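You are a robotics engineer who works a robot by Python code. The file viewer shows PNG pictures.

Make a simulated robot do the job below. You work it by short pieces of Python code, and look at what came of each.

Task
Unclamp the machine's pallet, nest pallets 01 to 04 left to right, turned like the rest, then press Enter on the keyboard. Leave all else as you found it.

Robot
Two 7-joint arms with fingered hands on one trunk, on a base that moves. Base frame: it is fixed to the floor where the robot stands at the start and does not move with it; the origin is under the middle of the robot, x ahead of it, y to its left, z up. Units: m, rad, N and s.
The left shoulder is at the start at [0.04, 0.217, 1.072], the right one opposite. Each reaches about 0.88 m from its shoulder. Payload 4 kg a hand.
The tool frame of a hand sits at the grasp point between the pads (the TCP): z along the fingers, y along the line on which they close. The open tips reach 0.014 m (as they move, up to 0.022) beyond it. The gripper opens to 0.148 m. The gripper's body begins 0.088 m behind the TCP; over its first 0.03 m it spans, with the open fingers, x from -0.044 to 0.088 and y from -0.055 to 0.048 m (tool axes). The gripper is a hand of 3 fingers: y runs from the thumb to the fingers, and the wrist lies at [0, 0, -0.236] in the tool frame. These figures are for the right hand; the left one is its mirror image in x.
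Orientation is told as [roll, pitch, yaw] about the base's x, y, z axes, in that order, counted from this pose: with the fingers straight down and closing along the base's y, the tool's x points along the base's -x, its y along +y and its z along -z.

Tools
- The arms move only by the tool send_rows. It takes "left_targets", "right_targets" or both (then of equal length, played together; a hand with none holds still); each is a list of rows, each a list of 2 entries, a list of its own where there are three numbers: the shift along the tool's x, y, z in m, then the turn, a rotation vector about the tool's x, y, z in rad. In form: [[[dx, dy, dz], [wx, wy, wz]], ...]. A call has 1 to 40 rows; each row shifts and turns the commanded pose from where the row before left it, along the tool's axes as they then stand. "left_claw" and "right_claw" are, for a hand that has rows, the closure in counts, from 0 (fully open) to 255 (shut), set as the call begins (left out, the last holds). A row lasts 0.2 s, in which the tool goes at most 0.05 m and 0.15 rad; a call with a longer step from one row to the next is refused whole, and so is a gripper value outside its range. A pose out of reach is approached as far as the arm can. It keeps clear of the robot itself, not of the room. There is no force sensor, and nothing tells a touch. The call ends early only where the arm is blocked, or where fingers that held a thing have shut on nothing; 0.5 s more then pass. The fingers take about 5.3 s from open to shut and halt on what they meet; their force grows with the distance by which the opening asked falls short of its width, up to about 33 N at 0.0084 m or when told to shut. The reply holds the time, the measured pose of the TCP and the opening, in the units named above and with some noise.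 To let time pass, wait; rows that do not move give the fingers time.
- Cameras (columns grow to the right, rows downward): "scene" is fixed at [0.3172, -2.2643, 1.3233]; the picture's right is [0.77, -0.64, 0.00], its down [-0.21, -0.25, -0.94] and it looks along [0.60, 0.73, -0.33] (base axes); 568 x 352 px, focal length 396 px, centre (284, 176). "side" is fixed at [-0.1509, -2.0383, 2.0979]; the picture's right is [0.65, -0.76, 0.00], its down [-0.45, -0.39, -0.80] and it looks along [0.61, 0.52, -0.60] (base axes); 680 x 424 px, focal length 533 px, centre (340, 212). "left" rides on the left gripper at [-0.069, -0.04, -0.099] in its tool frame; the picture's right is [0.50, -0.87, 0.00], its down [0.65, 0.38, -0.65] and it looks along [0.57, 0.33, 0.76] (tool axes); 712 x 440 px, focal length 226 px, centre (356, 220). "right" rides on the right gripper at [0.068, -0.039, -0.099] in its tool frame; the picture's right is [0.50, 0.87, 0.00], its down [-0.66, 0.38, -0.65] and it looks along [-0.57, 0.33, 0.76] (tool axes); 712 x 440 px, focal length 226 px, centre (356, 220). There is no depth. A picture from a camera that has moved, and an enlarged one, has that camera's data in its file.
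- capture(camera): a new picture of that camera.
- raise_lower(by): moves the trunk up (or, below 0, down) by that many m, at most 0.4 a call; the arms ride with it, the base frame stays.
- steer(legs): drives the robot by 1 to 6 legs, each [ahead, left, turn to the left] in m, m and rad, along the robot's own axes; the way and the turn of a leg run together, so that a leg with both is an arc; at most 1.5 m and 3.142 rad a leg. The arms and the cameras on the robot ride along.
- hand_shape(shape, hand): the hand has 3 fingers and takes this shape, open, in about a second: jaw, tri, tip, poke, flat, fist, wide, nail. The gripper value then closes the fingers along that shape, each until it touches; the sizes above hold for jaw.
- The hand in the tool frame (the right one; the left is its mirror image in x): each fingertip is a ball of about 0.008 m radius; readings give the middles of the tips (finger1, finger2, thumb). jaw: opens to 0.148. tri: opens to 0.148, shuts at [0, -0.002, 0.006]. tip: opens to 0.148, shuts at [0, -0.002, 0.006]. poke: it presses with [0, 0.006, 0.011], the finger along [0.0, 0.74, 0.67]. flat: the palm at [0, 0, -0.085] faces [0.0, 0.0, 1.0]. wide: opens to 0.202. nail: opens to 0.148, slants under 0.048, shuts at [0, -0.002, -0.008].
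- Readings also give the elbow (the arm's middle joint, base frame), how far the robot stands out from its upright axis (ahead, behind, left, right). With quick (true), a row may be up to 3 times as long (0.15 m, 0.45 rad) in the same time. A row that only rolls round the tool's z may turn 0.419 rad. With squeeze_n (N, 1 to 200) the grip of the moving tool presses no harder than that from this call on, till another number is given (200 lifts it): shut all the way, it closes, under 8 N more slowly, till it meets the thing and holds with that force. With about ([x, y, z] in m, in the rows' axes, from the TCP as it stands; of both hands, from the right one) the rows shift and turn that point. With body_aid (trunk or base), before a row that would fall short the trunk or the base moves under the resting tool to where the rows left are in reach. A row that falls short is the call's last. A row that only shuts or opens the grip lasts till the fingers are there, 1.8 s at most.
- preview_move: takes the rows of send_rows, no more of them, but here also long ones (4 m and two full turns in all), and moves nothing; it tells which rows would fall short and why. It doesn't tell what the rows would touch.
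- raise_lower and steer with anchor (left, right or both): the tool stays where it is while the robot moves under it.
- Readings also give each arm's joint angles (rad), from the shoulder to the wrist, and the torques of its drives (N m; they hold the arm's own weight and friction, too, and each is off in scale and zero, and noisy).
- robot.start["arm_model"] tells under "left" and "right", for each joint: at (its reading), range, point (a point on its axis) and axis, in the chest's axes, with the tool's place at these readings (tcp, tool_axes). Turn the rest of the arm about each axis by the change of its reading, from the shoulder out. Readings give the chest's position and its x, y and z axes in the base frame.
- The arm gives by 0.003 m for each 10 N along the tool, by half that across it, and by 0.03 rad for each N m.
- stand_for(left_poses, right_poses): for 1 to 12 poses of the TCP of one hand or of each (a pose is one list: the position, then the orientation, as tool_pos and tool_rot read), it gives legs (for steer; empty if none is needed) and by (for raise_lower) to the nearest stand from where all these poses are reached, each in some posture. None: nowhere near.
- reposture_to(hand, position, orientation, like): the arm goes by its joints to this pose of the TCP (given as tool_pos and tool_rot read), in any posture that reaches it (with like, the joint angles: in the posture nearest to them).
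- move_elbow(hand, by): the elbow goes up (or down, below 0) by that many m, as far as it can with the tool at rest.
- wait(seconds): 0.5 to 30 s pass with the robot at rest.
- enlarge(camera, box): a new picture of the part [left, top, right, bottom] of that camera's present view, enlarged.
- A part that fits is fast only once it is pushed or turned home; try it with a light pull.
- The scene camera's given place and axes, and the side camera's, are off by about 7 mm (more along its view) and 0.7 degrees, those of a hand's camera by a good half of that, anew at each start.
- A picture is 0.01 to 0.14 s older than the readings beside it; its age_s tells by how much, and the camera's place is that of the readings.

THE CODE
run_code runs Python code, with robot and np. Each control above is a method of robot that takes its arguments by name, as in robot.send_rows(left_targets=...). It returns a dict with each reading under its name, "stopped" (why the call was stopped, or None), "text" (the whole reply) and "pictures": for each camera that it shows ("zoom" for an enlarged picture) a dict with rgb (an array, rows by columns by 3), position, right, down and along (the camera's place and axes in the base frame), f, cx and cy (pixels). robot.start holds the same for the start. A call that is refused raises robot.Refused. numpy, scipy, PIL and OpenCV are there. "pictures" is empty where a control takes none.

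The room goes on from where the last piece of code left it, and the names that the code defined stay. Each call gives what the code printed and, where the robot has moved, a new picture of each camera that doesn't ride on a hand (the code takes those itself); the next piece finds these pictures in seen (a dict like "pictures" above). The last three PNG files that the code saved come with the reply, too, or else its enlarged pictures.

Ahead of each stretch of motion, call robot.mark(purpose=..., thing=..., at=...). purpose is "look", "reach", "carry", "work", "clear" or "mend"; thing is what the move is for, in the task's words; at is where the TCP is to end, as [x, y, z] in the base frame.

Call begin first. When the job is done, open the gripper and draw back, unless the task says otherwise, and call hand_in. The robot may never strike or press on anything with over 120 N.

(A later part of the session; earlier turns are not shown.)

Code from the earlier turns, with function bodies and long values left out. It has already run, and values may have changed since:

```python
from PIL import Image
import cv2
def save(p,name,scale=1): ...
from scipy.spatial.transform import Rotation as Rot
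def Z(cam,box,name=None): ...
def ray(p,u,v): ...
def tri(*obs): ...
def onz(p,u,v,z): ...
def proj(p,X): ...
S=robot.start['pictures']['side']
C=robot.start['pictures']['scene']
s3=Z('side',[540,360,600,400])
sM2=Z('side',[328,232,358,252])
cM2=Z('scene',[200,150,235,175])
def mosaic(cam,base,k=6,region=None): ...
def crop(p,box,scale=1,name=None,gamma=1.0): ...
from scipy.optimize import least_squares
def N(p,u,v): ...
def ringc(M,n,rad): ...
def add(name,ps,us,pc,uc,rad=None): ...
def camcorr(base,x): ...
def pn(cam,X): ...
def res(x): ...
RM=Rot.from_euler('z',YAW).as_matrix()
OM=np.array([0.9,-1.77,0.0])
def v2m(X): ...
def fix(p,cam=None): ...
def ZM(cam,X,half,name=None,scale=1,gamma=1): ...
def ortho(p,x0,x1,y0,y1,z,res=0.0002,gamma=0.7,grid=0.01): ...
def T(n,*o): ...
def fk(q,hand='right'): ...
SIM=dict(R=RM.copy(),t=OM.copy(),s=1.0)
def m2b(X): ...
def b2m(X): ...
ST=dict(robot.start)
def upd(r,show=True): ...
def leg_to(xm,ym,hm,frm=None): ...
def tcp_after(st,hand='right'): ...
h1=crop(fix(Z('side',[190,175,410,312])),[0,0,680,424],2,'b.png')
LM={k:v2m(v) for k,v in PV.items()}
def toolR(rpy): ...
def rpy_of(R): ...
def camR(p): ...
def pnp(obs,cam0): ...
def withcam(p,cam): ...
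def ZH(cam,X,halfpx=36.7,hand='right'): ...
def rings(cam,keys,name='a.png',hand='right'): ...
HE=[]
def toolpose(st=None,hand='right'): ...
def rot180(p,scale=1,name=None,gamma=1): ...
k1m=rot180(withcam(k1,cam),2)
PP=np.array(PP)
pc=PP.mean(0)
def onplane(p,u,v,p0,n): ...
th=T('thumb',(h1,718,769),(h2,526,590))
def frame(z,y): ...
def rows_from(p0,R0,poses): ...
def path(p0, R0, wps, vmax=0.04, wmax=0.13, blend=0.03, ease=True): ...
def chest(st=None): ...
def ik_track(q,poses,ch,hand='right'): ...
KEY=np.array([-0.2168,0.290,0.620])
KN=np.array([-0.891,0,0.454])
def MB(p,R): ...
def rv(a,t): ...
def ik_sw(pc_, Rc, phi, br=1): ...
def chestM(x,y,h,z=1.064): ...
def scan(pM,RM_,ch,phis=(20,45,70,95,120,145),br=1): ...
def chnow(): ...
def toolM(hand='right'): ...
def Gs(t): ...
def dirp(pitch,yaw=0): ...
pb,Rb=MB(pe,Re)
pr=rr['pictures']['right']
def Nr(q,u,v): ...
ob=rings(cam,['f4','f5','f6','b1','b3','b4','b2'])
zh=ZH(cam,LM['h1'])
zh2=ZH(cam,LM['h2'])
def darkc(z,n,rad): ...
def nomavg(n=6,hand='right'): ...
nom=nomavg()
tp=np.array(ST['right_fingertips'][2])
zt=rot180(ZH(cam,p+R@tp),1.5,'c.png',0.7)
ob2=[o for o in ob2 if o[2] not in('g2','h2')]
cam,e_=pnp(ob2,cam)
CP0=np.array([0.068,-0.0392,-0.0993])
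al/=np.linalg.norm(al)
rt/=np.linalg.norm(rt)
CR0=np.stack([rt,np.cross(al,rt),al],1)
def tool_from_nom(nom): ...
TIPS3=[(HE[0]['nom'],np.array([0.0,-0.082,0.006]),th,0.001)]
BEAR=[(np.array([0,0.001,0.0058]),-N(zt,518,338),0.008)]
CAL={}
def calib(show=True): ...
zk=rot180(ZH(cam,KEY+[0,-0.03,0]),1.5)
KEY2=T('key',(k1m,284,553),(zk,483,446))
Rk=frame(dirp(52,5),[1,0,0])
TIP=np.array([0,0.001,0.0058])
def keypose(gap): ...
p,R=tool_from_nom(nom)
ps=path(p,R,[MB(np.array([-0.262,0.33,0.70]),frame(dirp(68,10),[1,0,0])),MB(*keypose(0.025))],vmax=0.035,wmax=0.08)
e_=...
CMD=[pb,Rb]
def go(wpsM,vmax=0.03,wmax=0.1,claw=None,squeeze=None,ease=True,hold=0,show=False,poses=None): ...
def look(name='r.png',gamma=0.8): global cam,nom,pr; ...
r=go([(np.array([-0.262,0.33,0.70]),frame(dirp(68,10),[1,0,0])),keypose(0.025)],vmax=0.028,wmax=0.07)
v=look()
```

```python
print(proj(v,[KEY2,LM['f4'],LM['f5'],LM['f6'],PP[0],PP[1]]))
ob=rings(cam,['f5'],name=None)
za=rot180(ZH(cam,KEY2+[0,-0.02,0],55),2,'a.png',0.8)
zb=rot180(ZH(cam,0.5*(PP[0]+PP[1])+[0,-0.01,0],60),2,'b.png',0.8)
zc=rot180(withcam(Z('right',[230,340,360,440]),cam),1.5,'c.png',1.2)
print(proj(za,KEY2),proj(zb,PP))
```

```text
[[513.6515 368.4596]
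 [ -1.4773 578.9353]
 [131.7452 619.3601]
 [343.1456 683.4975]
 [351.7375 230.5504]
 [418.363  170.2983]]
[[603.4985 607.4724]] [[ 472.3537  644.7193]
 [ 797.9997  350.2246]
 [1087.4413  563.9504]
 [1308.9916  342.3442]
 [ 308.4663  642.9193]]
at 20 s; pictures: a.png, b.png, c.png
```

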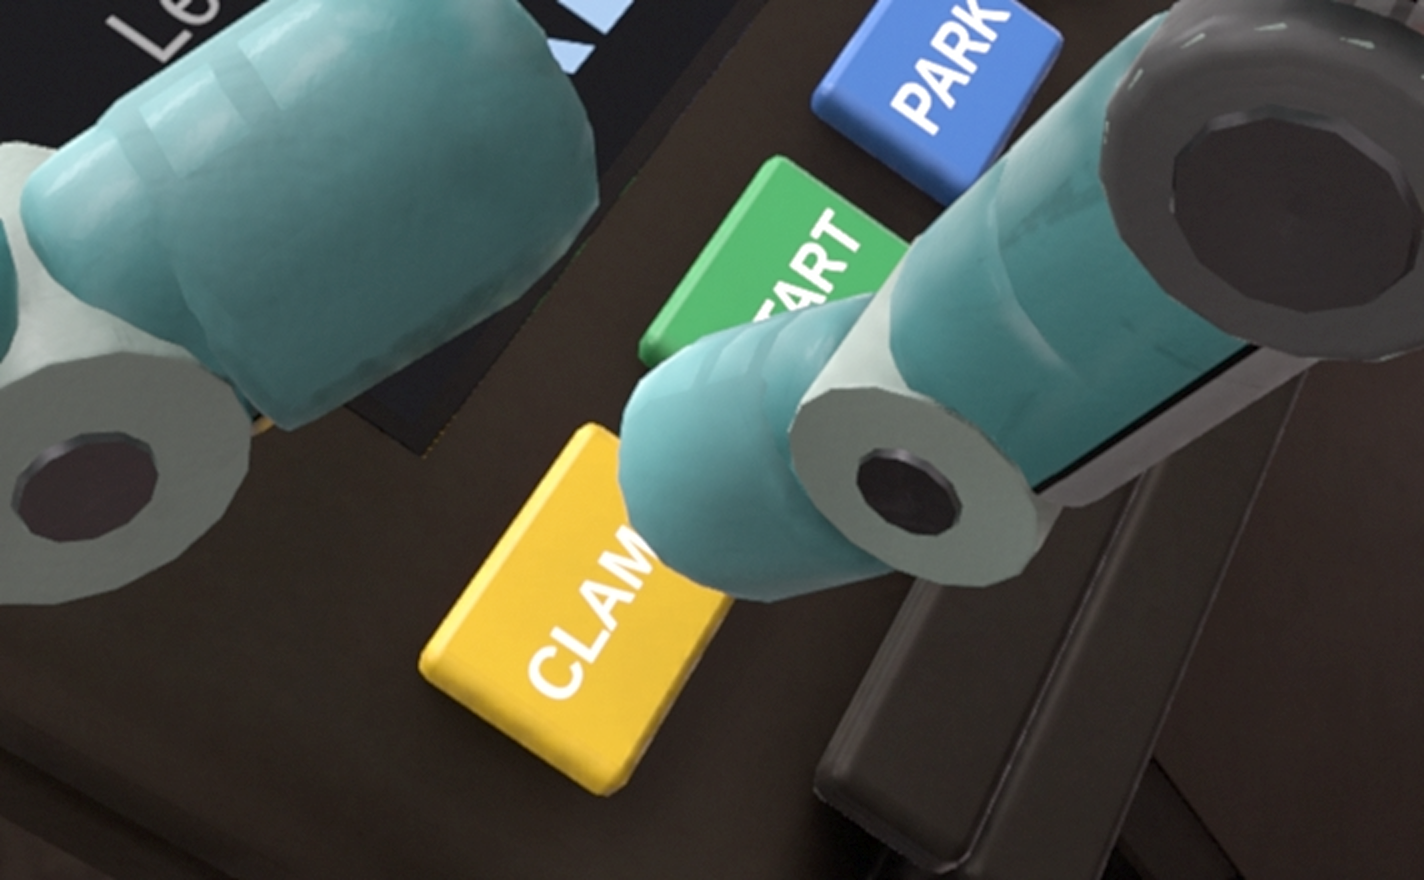

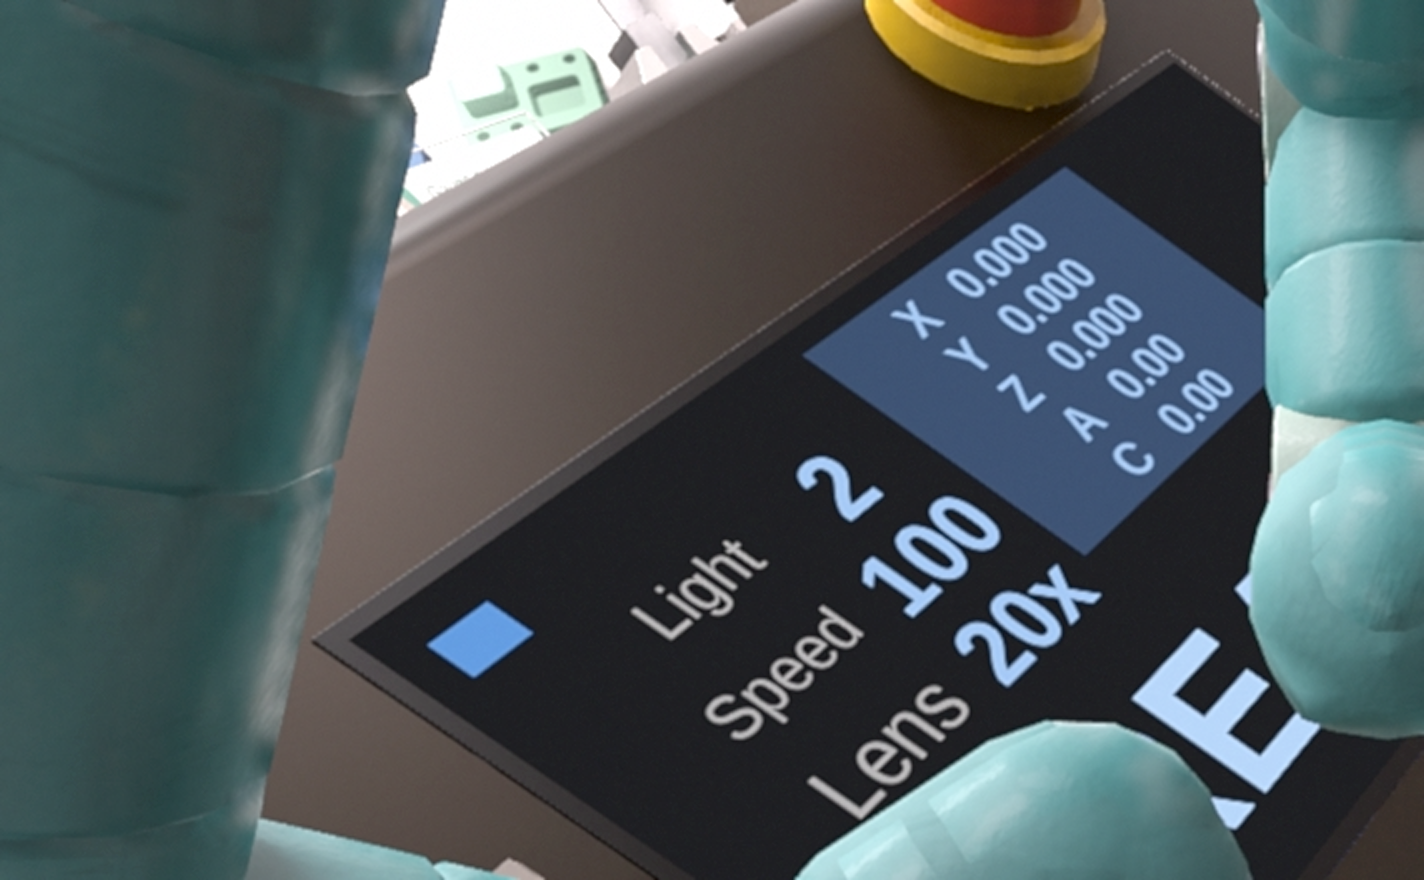

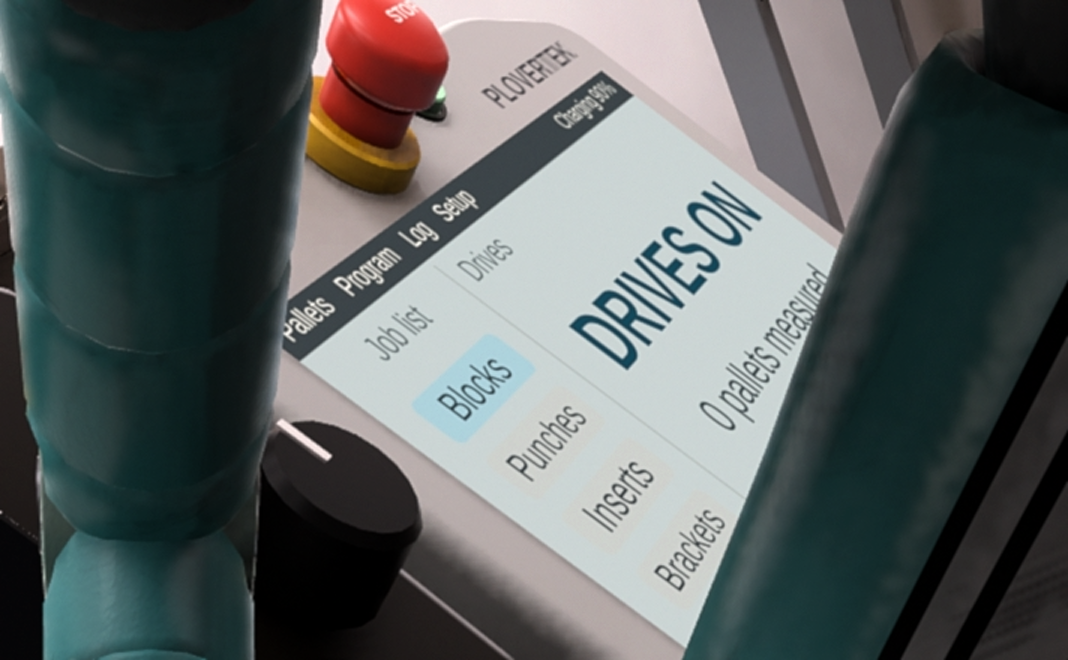

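```python
obs=[(o[0],o[1]) for o in ob]+[(KEY2,-N(za,604,597)),(PP[0],-N(zb,480,639)),(PP[1],-N(zb,803,355)),(PP[2],-N(zb,1086,555)),(PP[4],-N(zb,313,641)),(LM['f4'],Nr(v,5,574))]
camk,e_=pnp(obs,cam);print(camk[0]-cam[0],e_.round(1).tolist())
HE.append(dict(st=dict(ST),nom=nom,cam=camk,cmd=tuple(CMD),w=0.5))
robot.mark(purpose='work',thing="CLAMP key that unclamps the machine's pallet",at=m2b(keypose(-0.004)[0]).tolist())
r=go([keypose(0.005)+(0.01,),keypose(-0.004)+(0.003,)])
v=look()
```

```text
[-0.001   0.0003 -0.0026] [[0.4, 0.1], [0.4, 0.4], [2.1, -1.8], [0.6, 4.3], [-3.4, -4.0], [-1.8, 0.9], [-0.3, -0.3]]
rows 7 t 21.3 stopped None err mm [-0.4  0.1  0.9] rot [ 0.0013 -0.0017  0.0035] q [0.97, 1.018, -1.717, 2.091, 0.529, -1.175, 1.901] gap 0.0001 tips [[0.0171, 0.009, -0.0328], [-0.0172, 0.0087, -0.032], [-0.0001, 0.0008, 0.0058]] tq [10.36, 5.03, 5.06, 2.29, -0.51, -0.24, 0.07]
nom-cmd mm [-0.9  1.9  1.5] [0.0006 0.0002 0.0042]
at 21 s; pictures: scene, side, r.png
```

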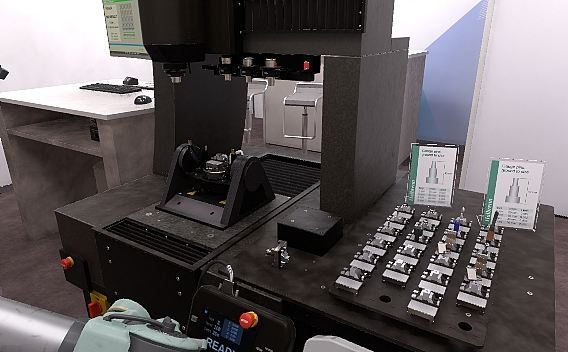

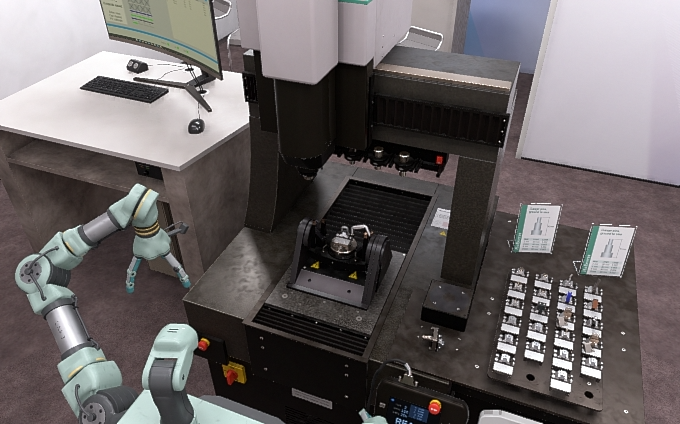

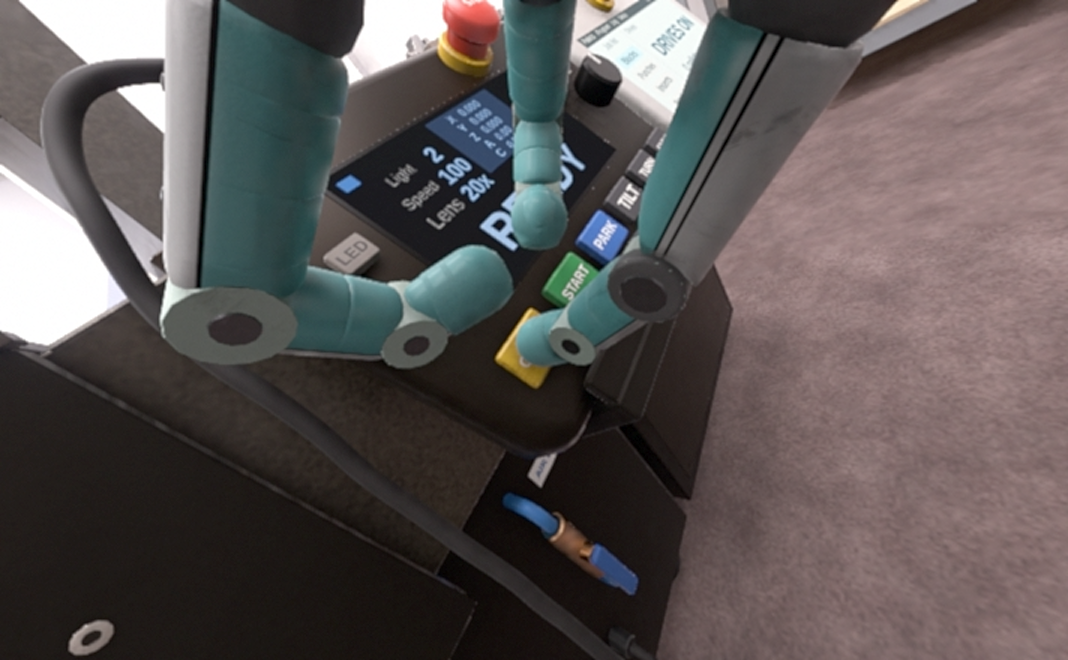

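```python
za2=rot180(ZH(cam,KEY2+[0,-0.02,0],55),2,'a.png',0.8)
zs=Z('scene',[180,290,290,352],'b.png')
zm=Z('side',[315,215,385,265],'c.png')
```

```text
at 21 s; pictures: a.png, b.png, c.png
```

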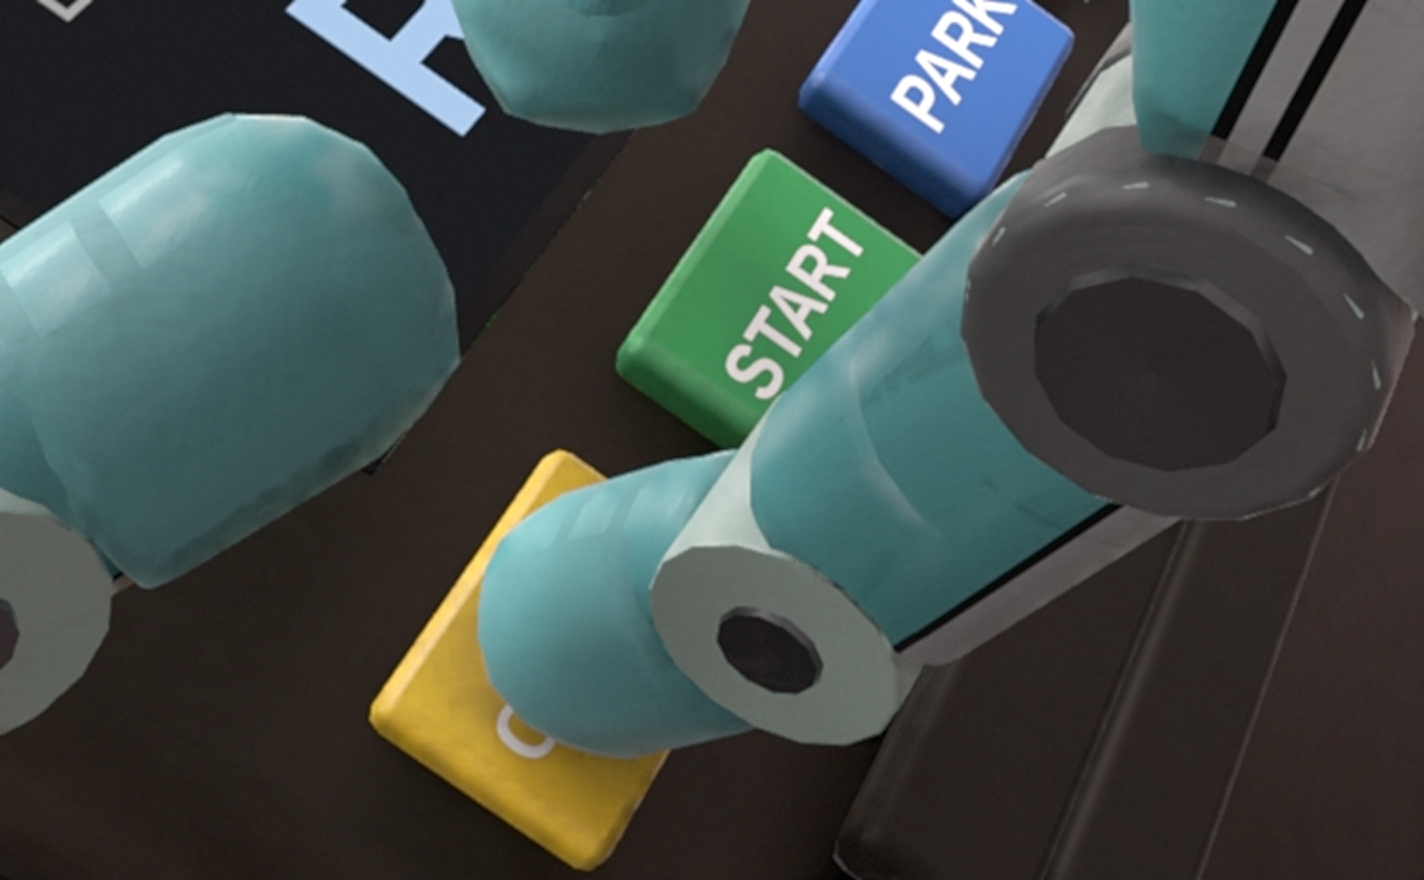

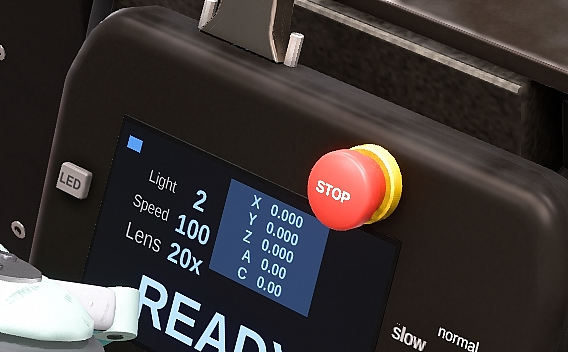

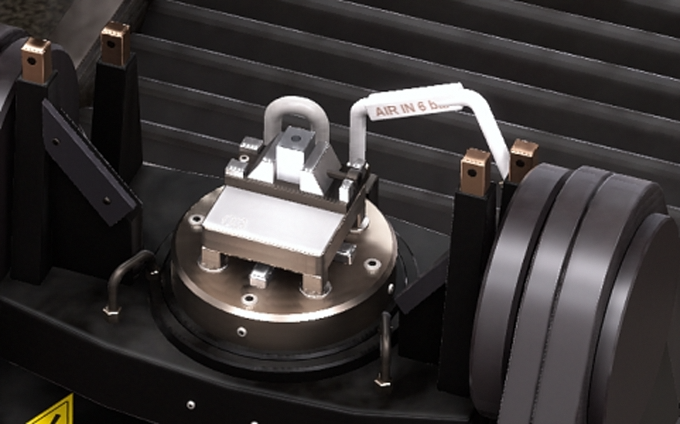

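```python
zb2=rot180(ZH(cam,0.5*(PP[0]+PP[1])+[0,-0.01,0],60),2,'b.png',0.8)
def recam(q,cam): # q is a rot180 picture
    w=dict(q);w.update(position=cam[0],right=-cam[1][:,0],down=-cam[1][:,1],along=cam[1][:,2]);return w
def rect(p,o,ex,ey,w,h,res):
    U,V=np.meshgrid((np.arange(w)-w/2)*res,(np.arange(h)-h/2)*res);P_=o+U[...,None]*ex+V[...,None]*ey
    uv=proj(p,P_.reshape(-1,3)).reshape(h,w,2).astype(np.float32)-.5
    return cv2.remap(p['rgb'],uv[...,0],uv[...,1],cv2.INTER_CUBIC)
zaK,zbK=recam(za,camk),recam(zb,camk)
ex=np.array([0,-1.,0]);ey=np.cross(ex,KN);ey*=-np.sign(ey[2])
def match(pa,pb_,X,ex,ey,size=0.010,srch=0.004,res=0.00005):
    n=int(size/res);m=int((size+2*srch)/res)
    A=cv2.cvtColor(rect(pa,X,ex,ey,n,n,res),cv2.COLOR_RGB2GRAY);B=cv2.cvtColor(rect(pb_,X,ex,ey,m,m,res),cv2.COLOR_RGB2GRAY)
    c_=cv2.matchTemplate(B,A,cv2.TM_CCOEFF_NORMED);_,mx,_,(u,v)=cv2.minMaxLoc(c_)
    return X+(u-(m-n)/2)*res*ex+(v-(m-n)/2)*res*ey,mx
obs=[(o[0],o[1]) for o in rings(cam,['f5'],name=None)]
for pa,pb_,uv,pl_ in [(zbK,zb2,(480,639),pc),(zbK,zb2,(840,490),pc),(zbK,zb2,(1086,555),pc),(zbK,zb2,(730,710),pc),(zaK,za2,(835,235),KEY2),(zaK,za2,(915,105),KEY2)]:
    X=onplane(pa,*uv,pl_,KN);X2,mx=match(pa,pb_,X,ex,ey,0.006);print(mx,X2-X);obs.append((X,pn(cam,X2)))
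camk2,e_=pnp(obs,cam);print(e_.round(1).tolist(),(camk2[0]-camk[0])@KN)
A=rect(zaK,KEY2+[0,-.02,0],ex,ey,1000,300,0.0001);B=rect(recam(za2,camk2),KEY2+[0,-.02,0],ex,ey,1000,300,0.0001)
Image.fromarray(np.vstack([A,B,(A//2+B//2)])).save('a.png')
d_=KEY2-camk2[0];print(d_@ex/(d_@KN),d_@ey/(d_@KN))
```

```text
f5 fail
0.9904747009277344 [-0.0003  0.0005 -0.0005]
0.9978616833686829 [-0.0003  0.001  -0.0006]
0.9980196356773376 [-0.0002  0.0008 -0.0004]
0.9948037266731262 [-0.0002  0.0009 -0.0003]
0.9904681444168091 [-0.0001  0.0008 -0.0002]
0.9950548410415649 [-0.0001  0.0008 -0.0003]
[[1.9, -0.6], [-0.7, 0.5], [-0.2, -0.6], [-0.7, 0.3], [0.3, 0.4], [0.1, -0.1]] -0.027797654981688652
-0.5926783714880752 -0.09510536780488366
at 21 s; pictures: b.png, a.png
```

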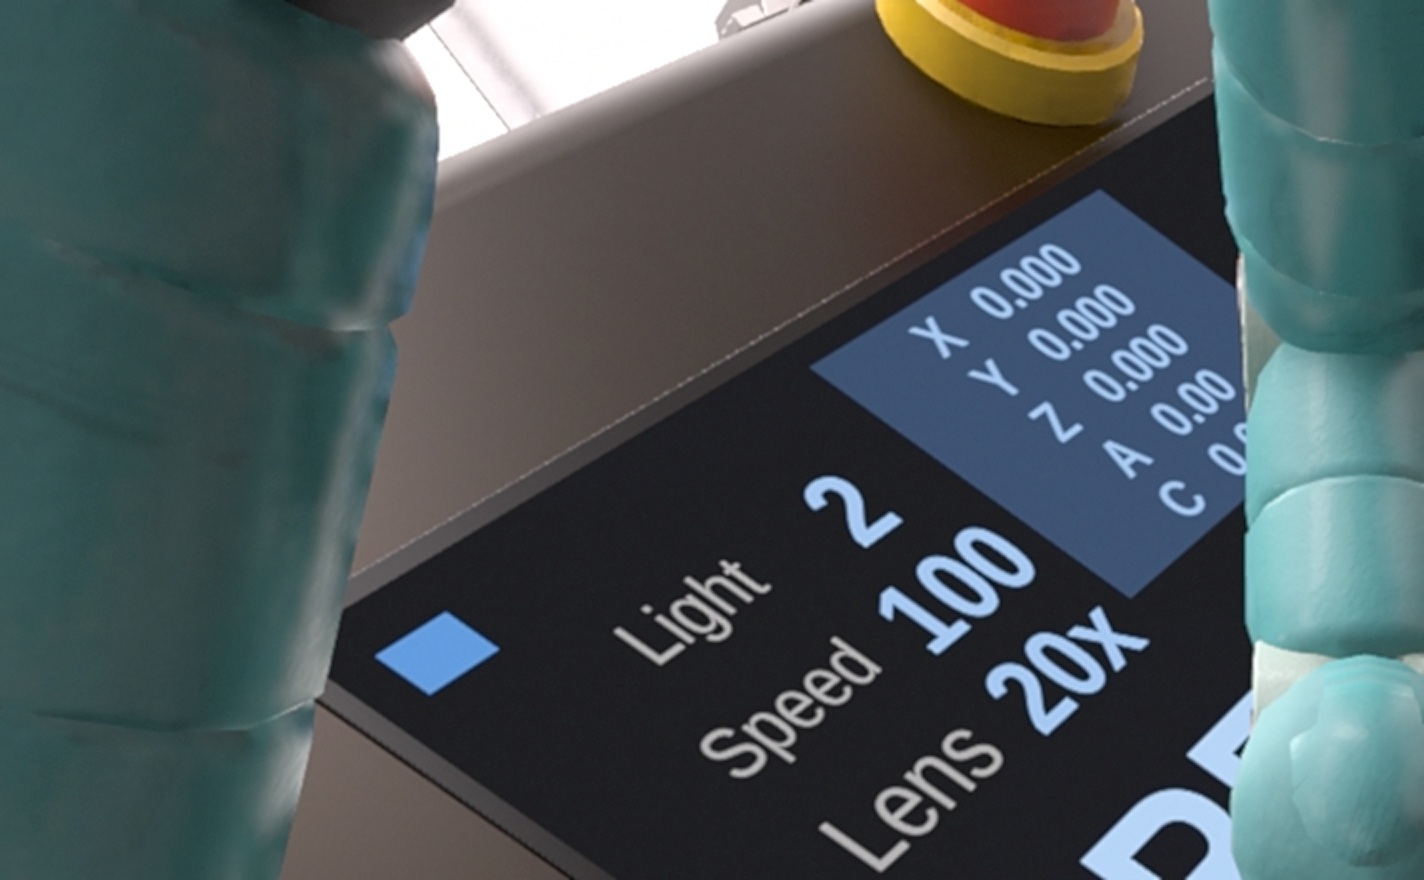

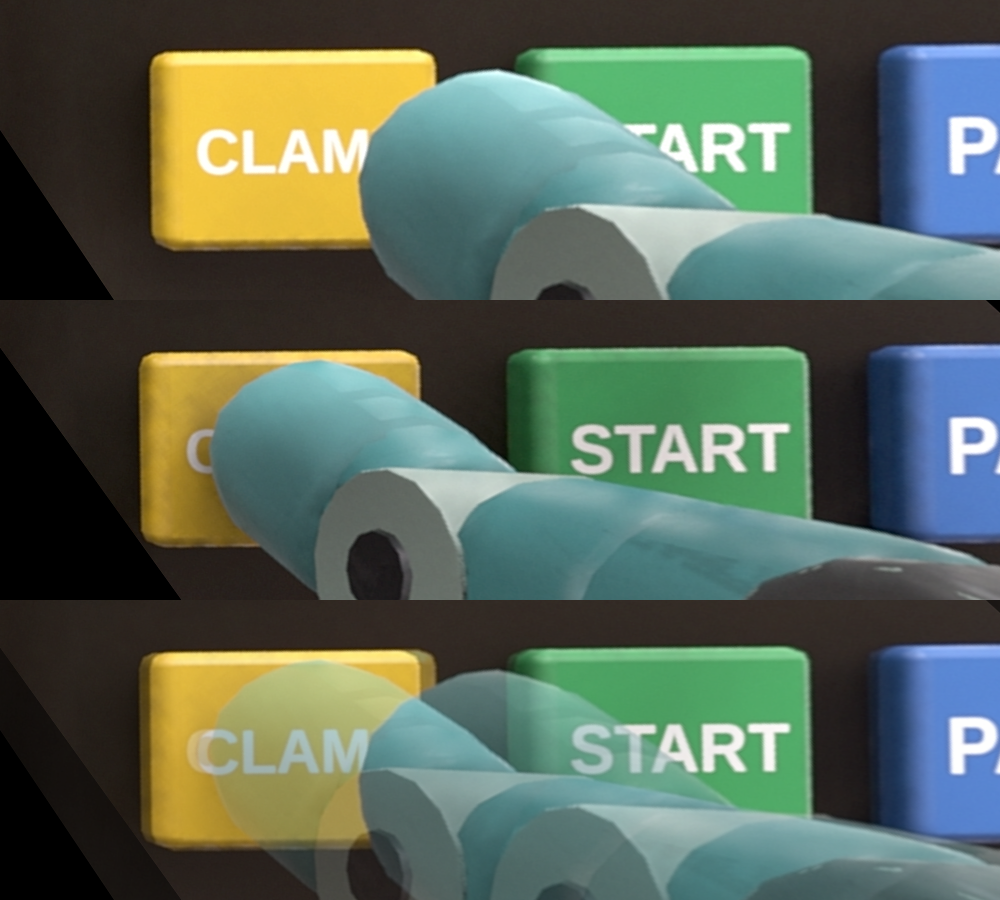

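```python
robot.mark(purpose='work',thing="CLAMP key that unclamps the machine's pallet",at=m2b(keypose(-0.0065)[0]).tolist())
r=go([keypose(-0.0065)+(0.003,)],ease=False)
v=look()
za3=rot180(ZH(cam,KEY2+[0,-0.02,0],55),2,None,0.8);zb3=rot180(ZH(cam,0.5*(PP[0]+PP[1])+[0,-0.01,0],60),2,None,0.8)
obs=[]
for pa,pb_,uv,pl_ in [(zbK,zb3,(480,639),pc),(zbK,zb3,(840,490),pc),(zbK,zb3,(1086,555),pc),(zbK,zb3,(730,710),pc),(zaK,za3,(835,235),KEY2),(zaK,za3,(915,105),KEY2)]:
    X=onplane(pa,*uv,pl_,KN);X2,mx=match(pa,pb_,X,ex,ey,0.006);obs.append((X,pn(cam,X2)))
camk3,e_=pnp(obs,cam);print(e_.round(1).tolist(),(camk3[0]-camk[0])@KN)
B3=rect(recam(za3,camk3),KEY2+[0,-.02,0],ex,ey,1000,300,0.0001)
Image.fromarray(np.vstack([A,B,B3])).save('a.png')
```

```text
rows 1 t 22.0 stopped None err mm [-2.7  0.1  1.2] rot [0.0013 0.0013 0.0037] q [0.969, 1.014, -1.717, 2.084, 0.531, -1.173, 1.899] gap 0.0001 tips [[0.0171, 0.009, -0.0328], [-0.0172, 0.0087, -0.032], [-0.0001, 0.0003, 0.005]] tq [12.48, 4.48, 5.45, 1.59, -0.77, -0.27, 0.03]
nom-cmd mm [-2.6  0.7  0.9] [0.0005 0.0024 0.0027]
[[-0.5, 0.4], [0.1, 0.3], [0.2, -0.3], [0.4, -0.6], [-0.0, -0.1], [-0.2, 0.3]] -0.028303344769611855
at 22 s; pictures: scene, side, r.png, a.png
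```

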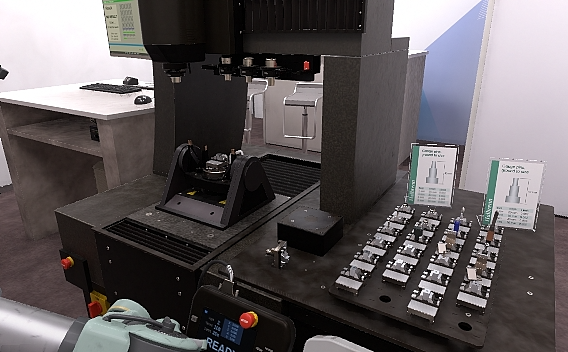

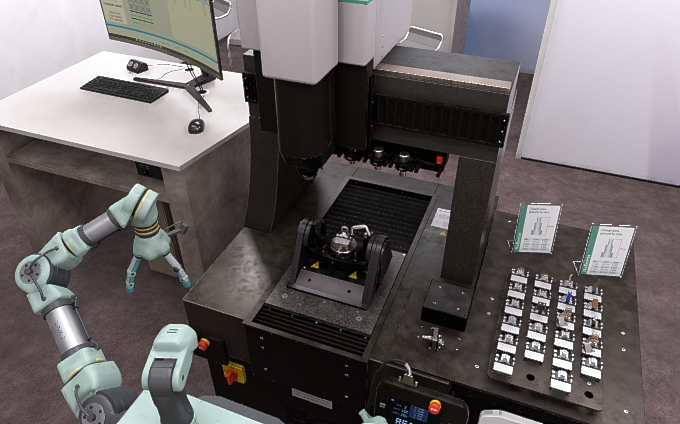

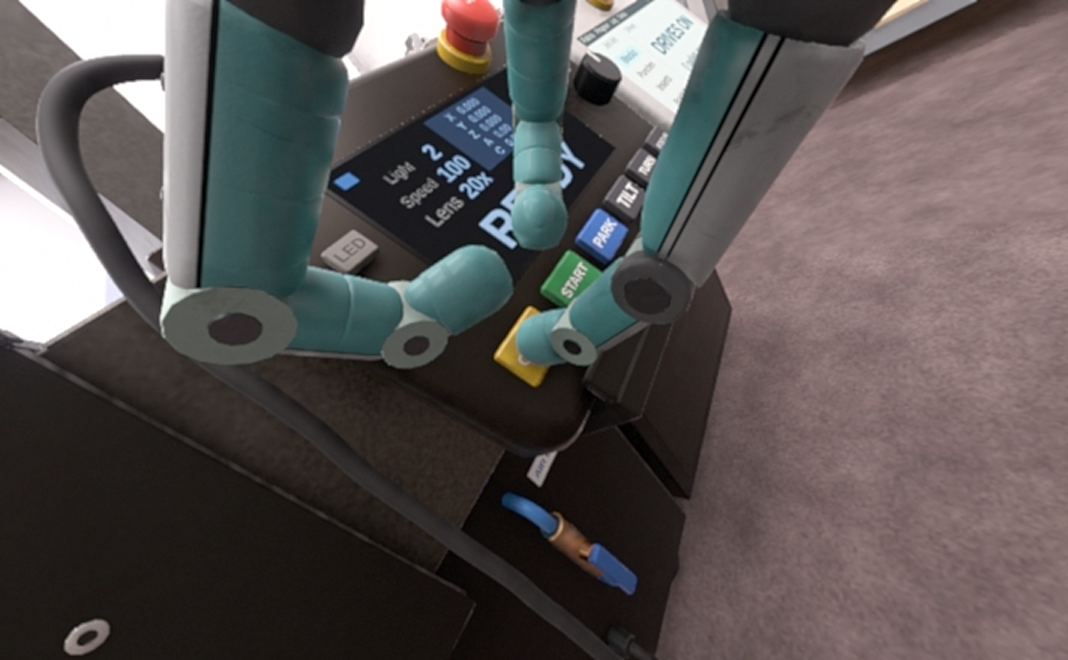

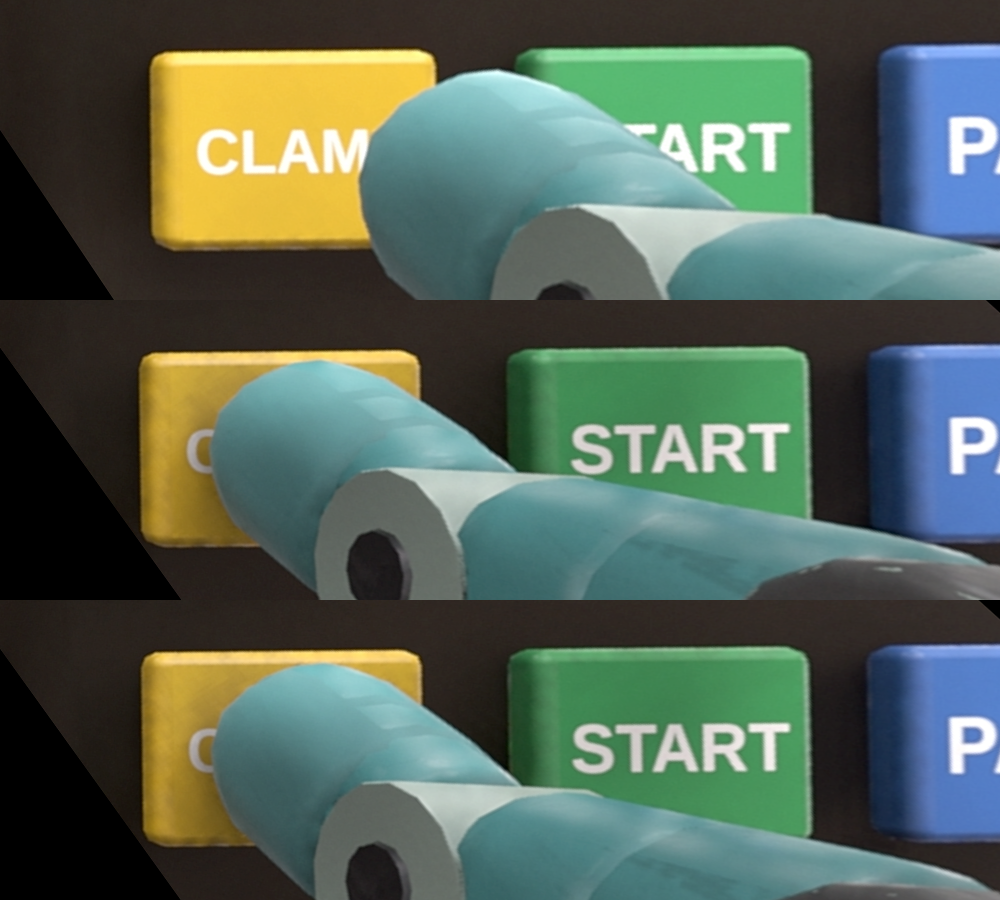

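```python
robot.mark(purpose='clear',thing="CLAMP key that unclamps the machine's pallet",at=m2b(keypose(0.04)[0]).tolist())
r=go([keypose(0.04)],vmax=0.015)
v=look()
zs=Z('scene',[180,290,290,352],'b.png')
zm=crop(Z('scene',[90,0,180,58]),[0,0,568,352],2,'c.png')
```

```text
rows 6 t 23.7 stopped None err mm [0.2 0.8 0.7] rot [-0.0007 -0.0007  0.0055] q [0.929, 1.084, -1.7, 2.25, 0.524, -1.292, 1.958] gap 0.0001 tips [[0.0171, 0.009, -0.0328], [-0.0172, 0.0087, -0.032], [-0.0003, -0.0001, 0.0063]] tq [9.02, 6.56, 4.57, 4.02, -0.3, -0.16, 0.08]
nom-cmd mm [-2.2  2.5  0.8] [0.0011 0.0005 0.0051]
at 24 s; pictures: scene, side, r.png, b.png, c.png
```

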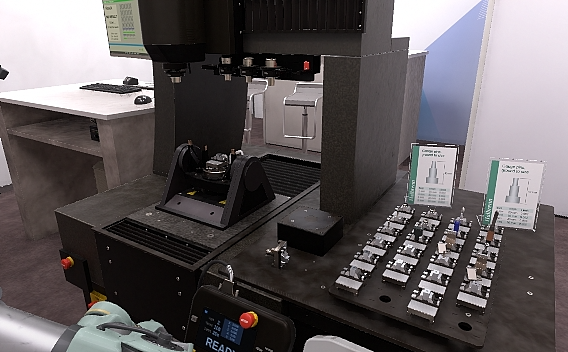

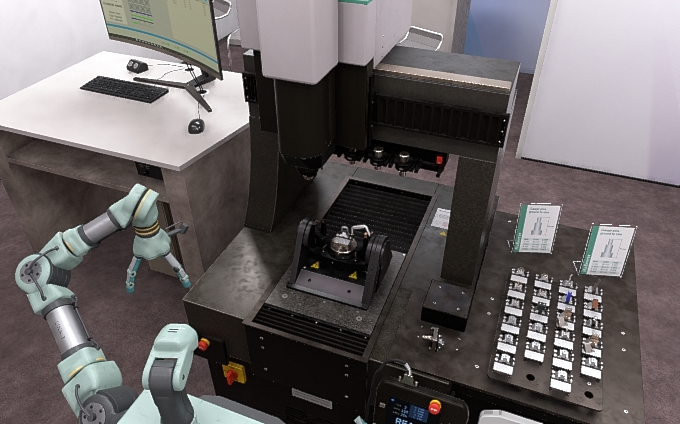

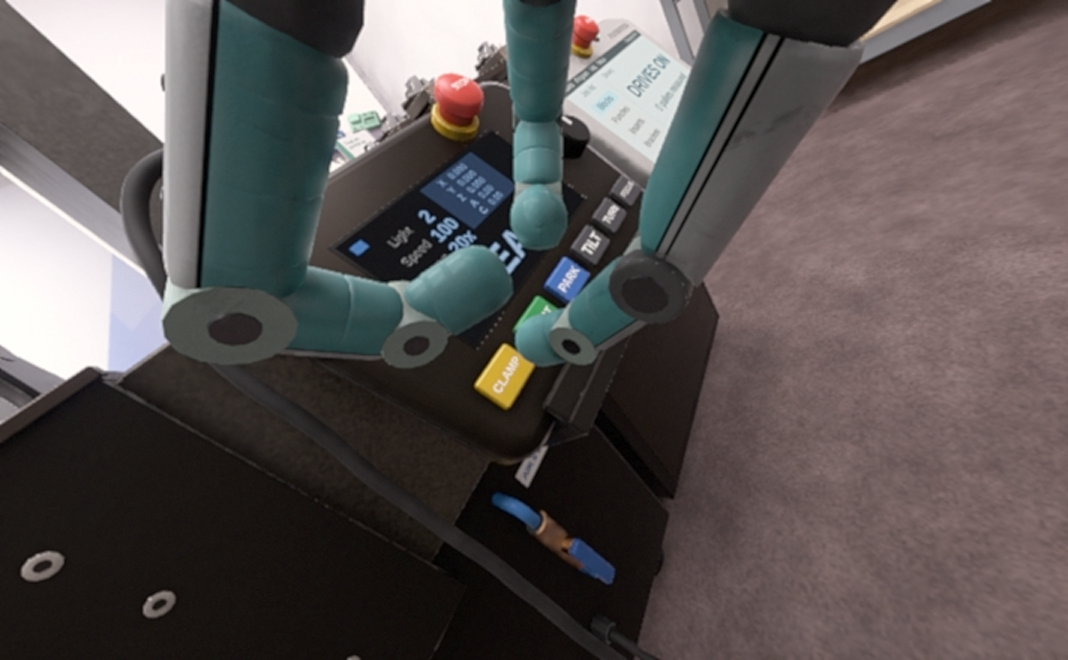

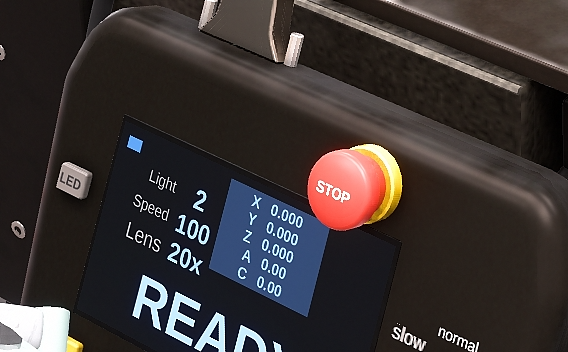

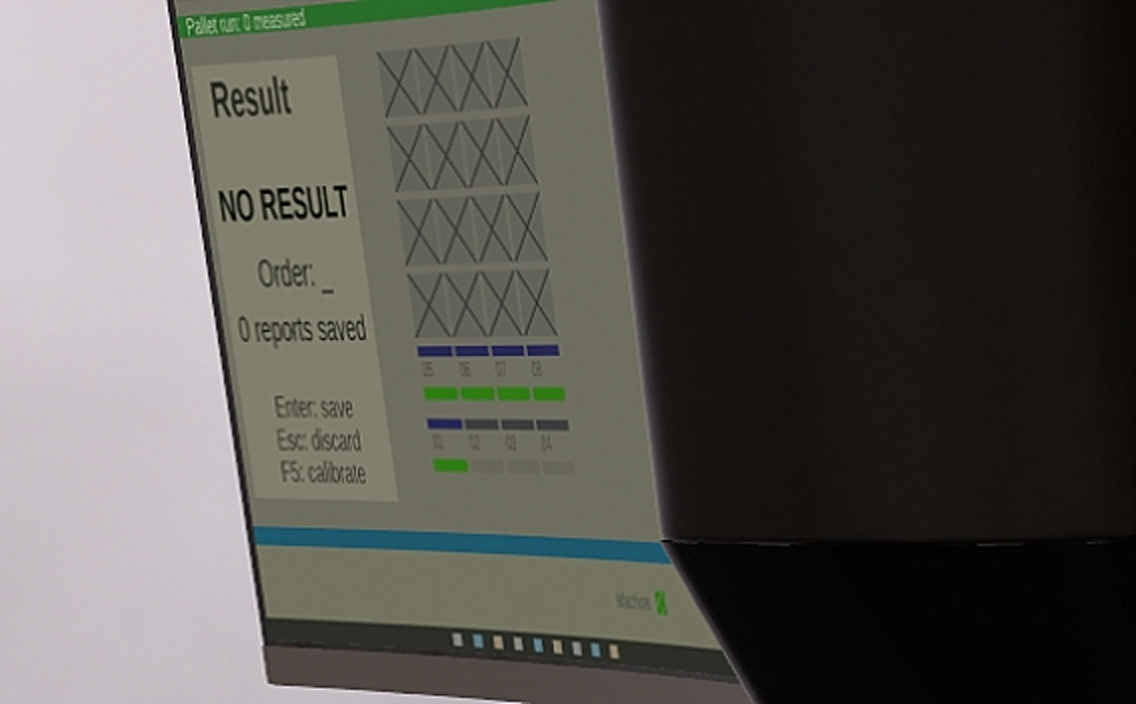

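```python
sM2b=Z('side',[328,232,358,252]);cM2b=Z('scene',[200,150,235,175])
def dif(x,y,k=4): return np.clip(128+k*(cv2.GaussianBlur(x,(0,0),1).astype(int)-cv2.GaussianBlur(y,(0,0),1).astype(int)),0,255).astype(np.uint8)
Image.fromarray(np.hstack([sM2b['rgb'],dif(sM2b['rgb'],sM2['rgb'])])).save('a.png')
Image.fromarray(np.hstack([cM2b['rgb'],dif(cM2b['rgb'],cM2['rgb'])])).save('b.png')
D1=dif(seen['side']['rgb'],S['rgb']);D2=cv2.resize(dif(seen['scene']['rgb'],C['rgb']),(680,424))
Image.fromarray(np.hstack([D1,D2])).save('c.png')
```

```text
at 24 s; pictures: a.png, b.png, c.png
```

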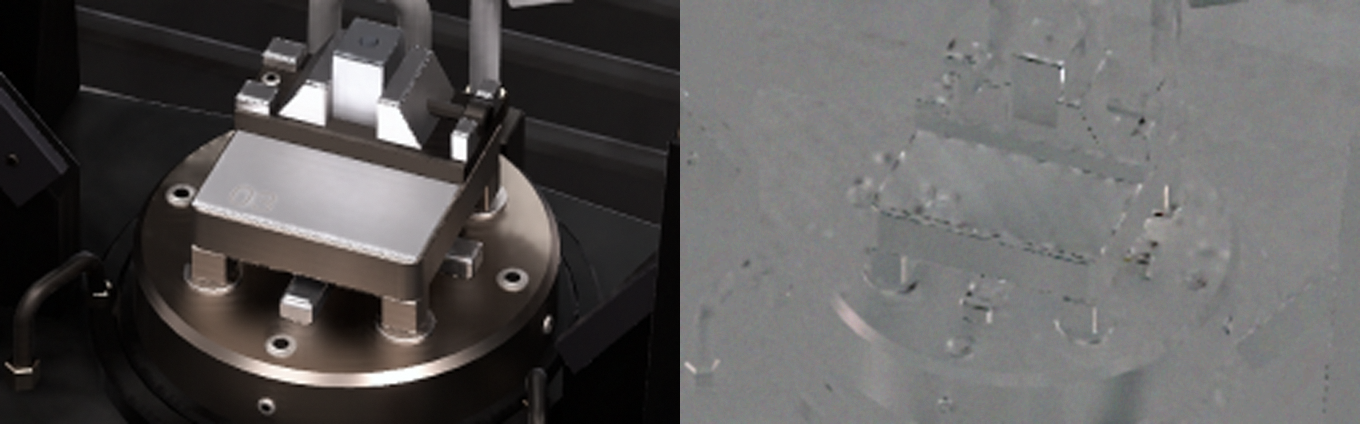

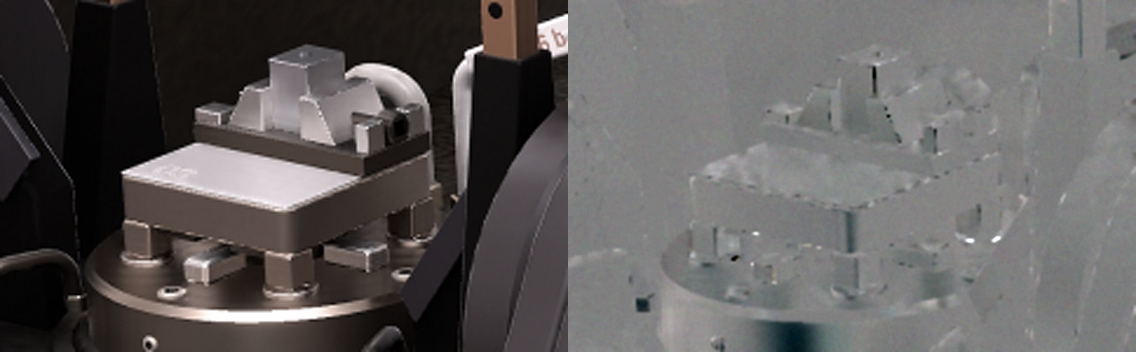

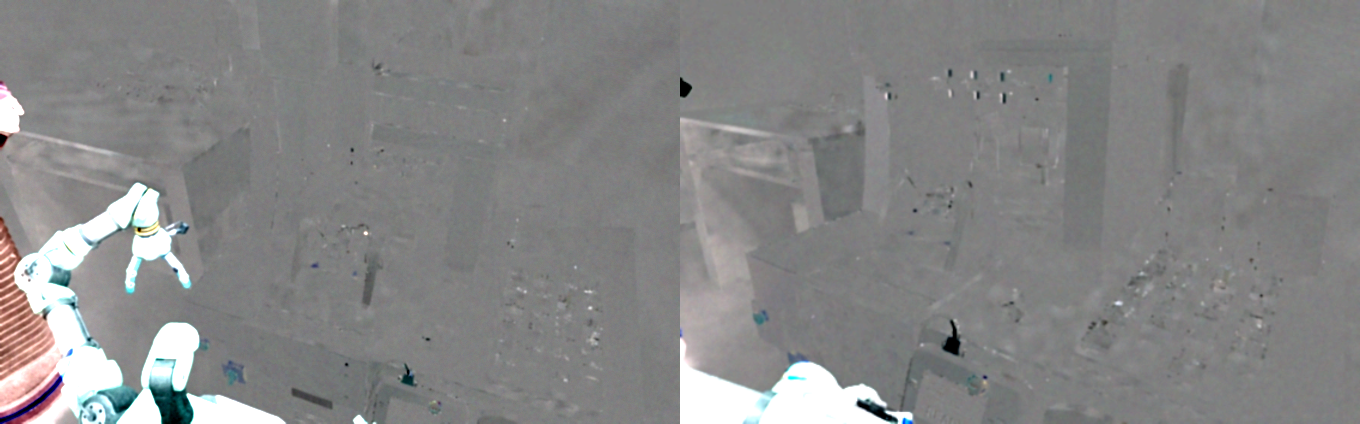

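```python
PM=LM['mtop']-np.array([0.0138,0,0.0435])
outs=[]
rng=np.random.default_rng(0)
for cn in ('side','scene'):
    acc=0
    for i in range(8):
        p_=ZM(cn,PM+[-0.015,0,0.02]+rng.normal(0,0.002,3),0.03+0.004*i)
        acc=acc+rect(p_,PM+[-0.015,0.005,0.0205],np.array([0,-1.,0]),np.array([-1.,0,0]),600,400,0.00008).astype(float)
    acc/=8;g_=acc.mean(2);g_=g_-cv2.GaussianBlur(g_,(0,0),30);outs.append(np.hstack([acc.astype(np.uint8),np.dstack([np.clip(128+5*g_,0,255).astype(np.uint8)]*3)]))
Image.fromarray(np.vstack(outs)).save('a.png')
h1b=crop(fix(Z('side',[190,175,410,312])),[0,0,680,424],2)
x1,x2=h1['rgb'][310:470,870:1050],h1b['rgb'][310:470,870:1050]
Image.fromarray(cv2.resize(np.hstack([x1,x2,dif(x2,x1)]),None,fx=2.5,fy=2.5,interpolation=cv2.INTER_CUBIC)).save('b.png')
s3b=Z('side',[540,360,600,400]);Image.fromarray(dif(s3b['rgb'],s3['rgb'])).save('c.png')
```

```text
at 24 s; pictures: a.png, b.png, c.png
```

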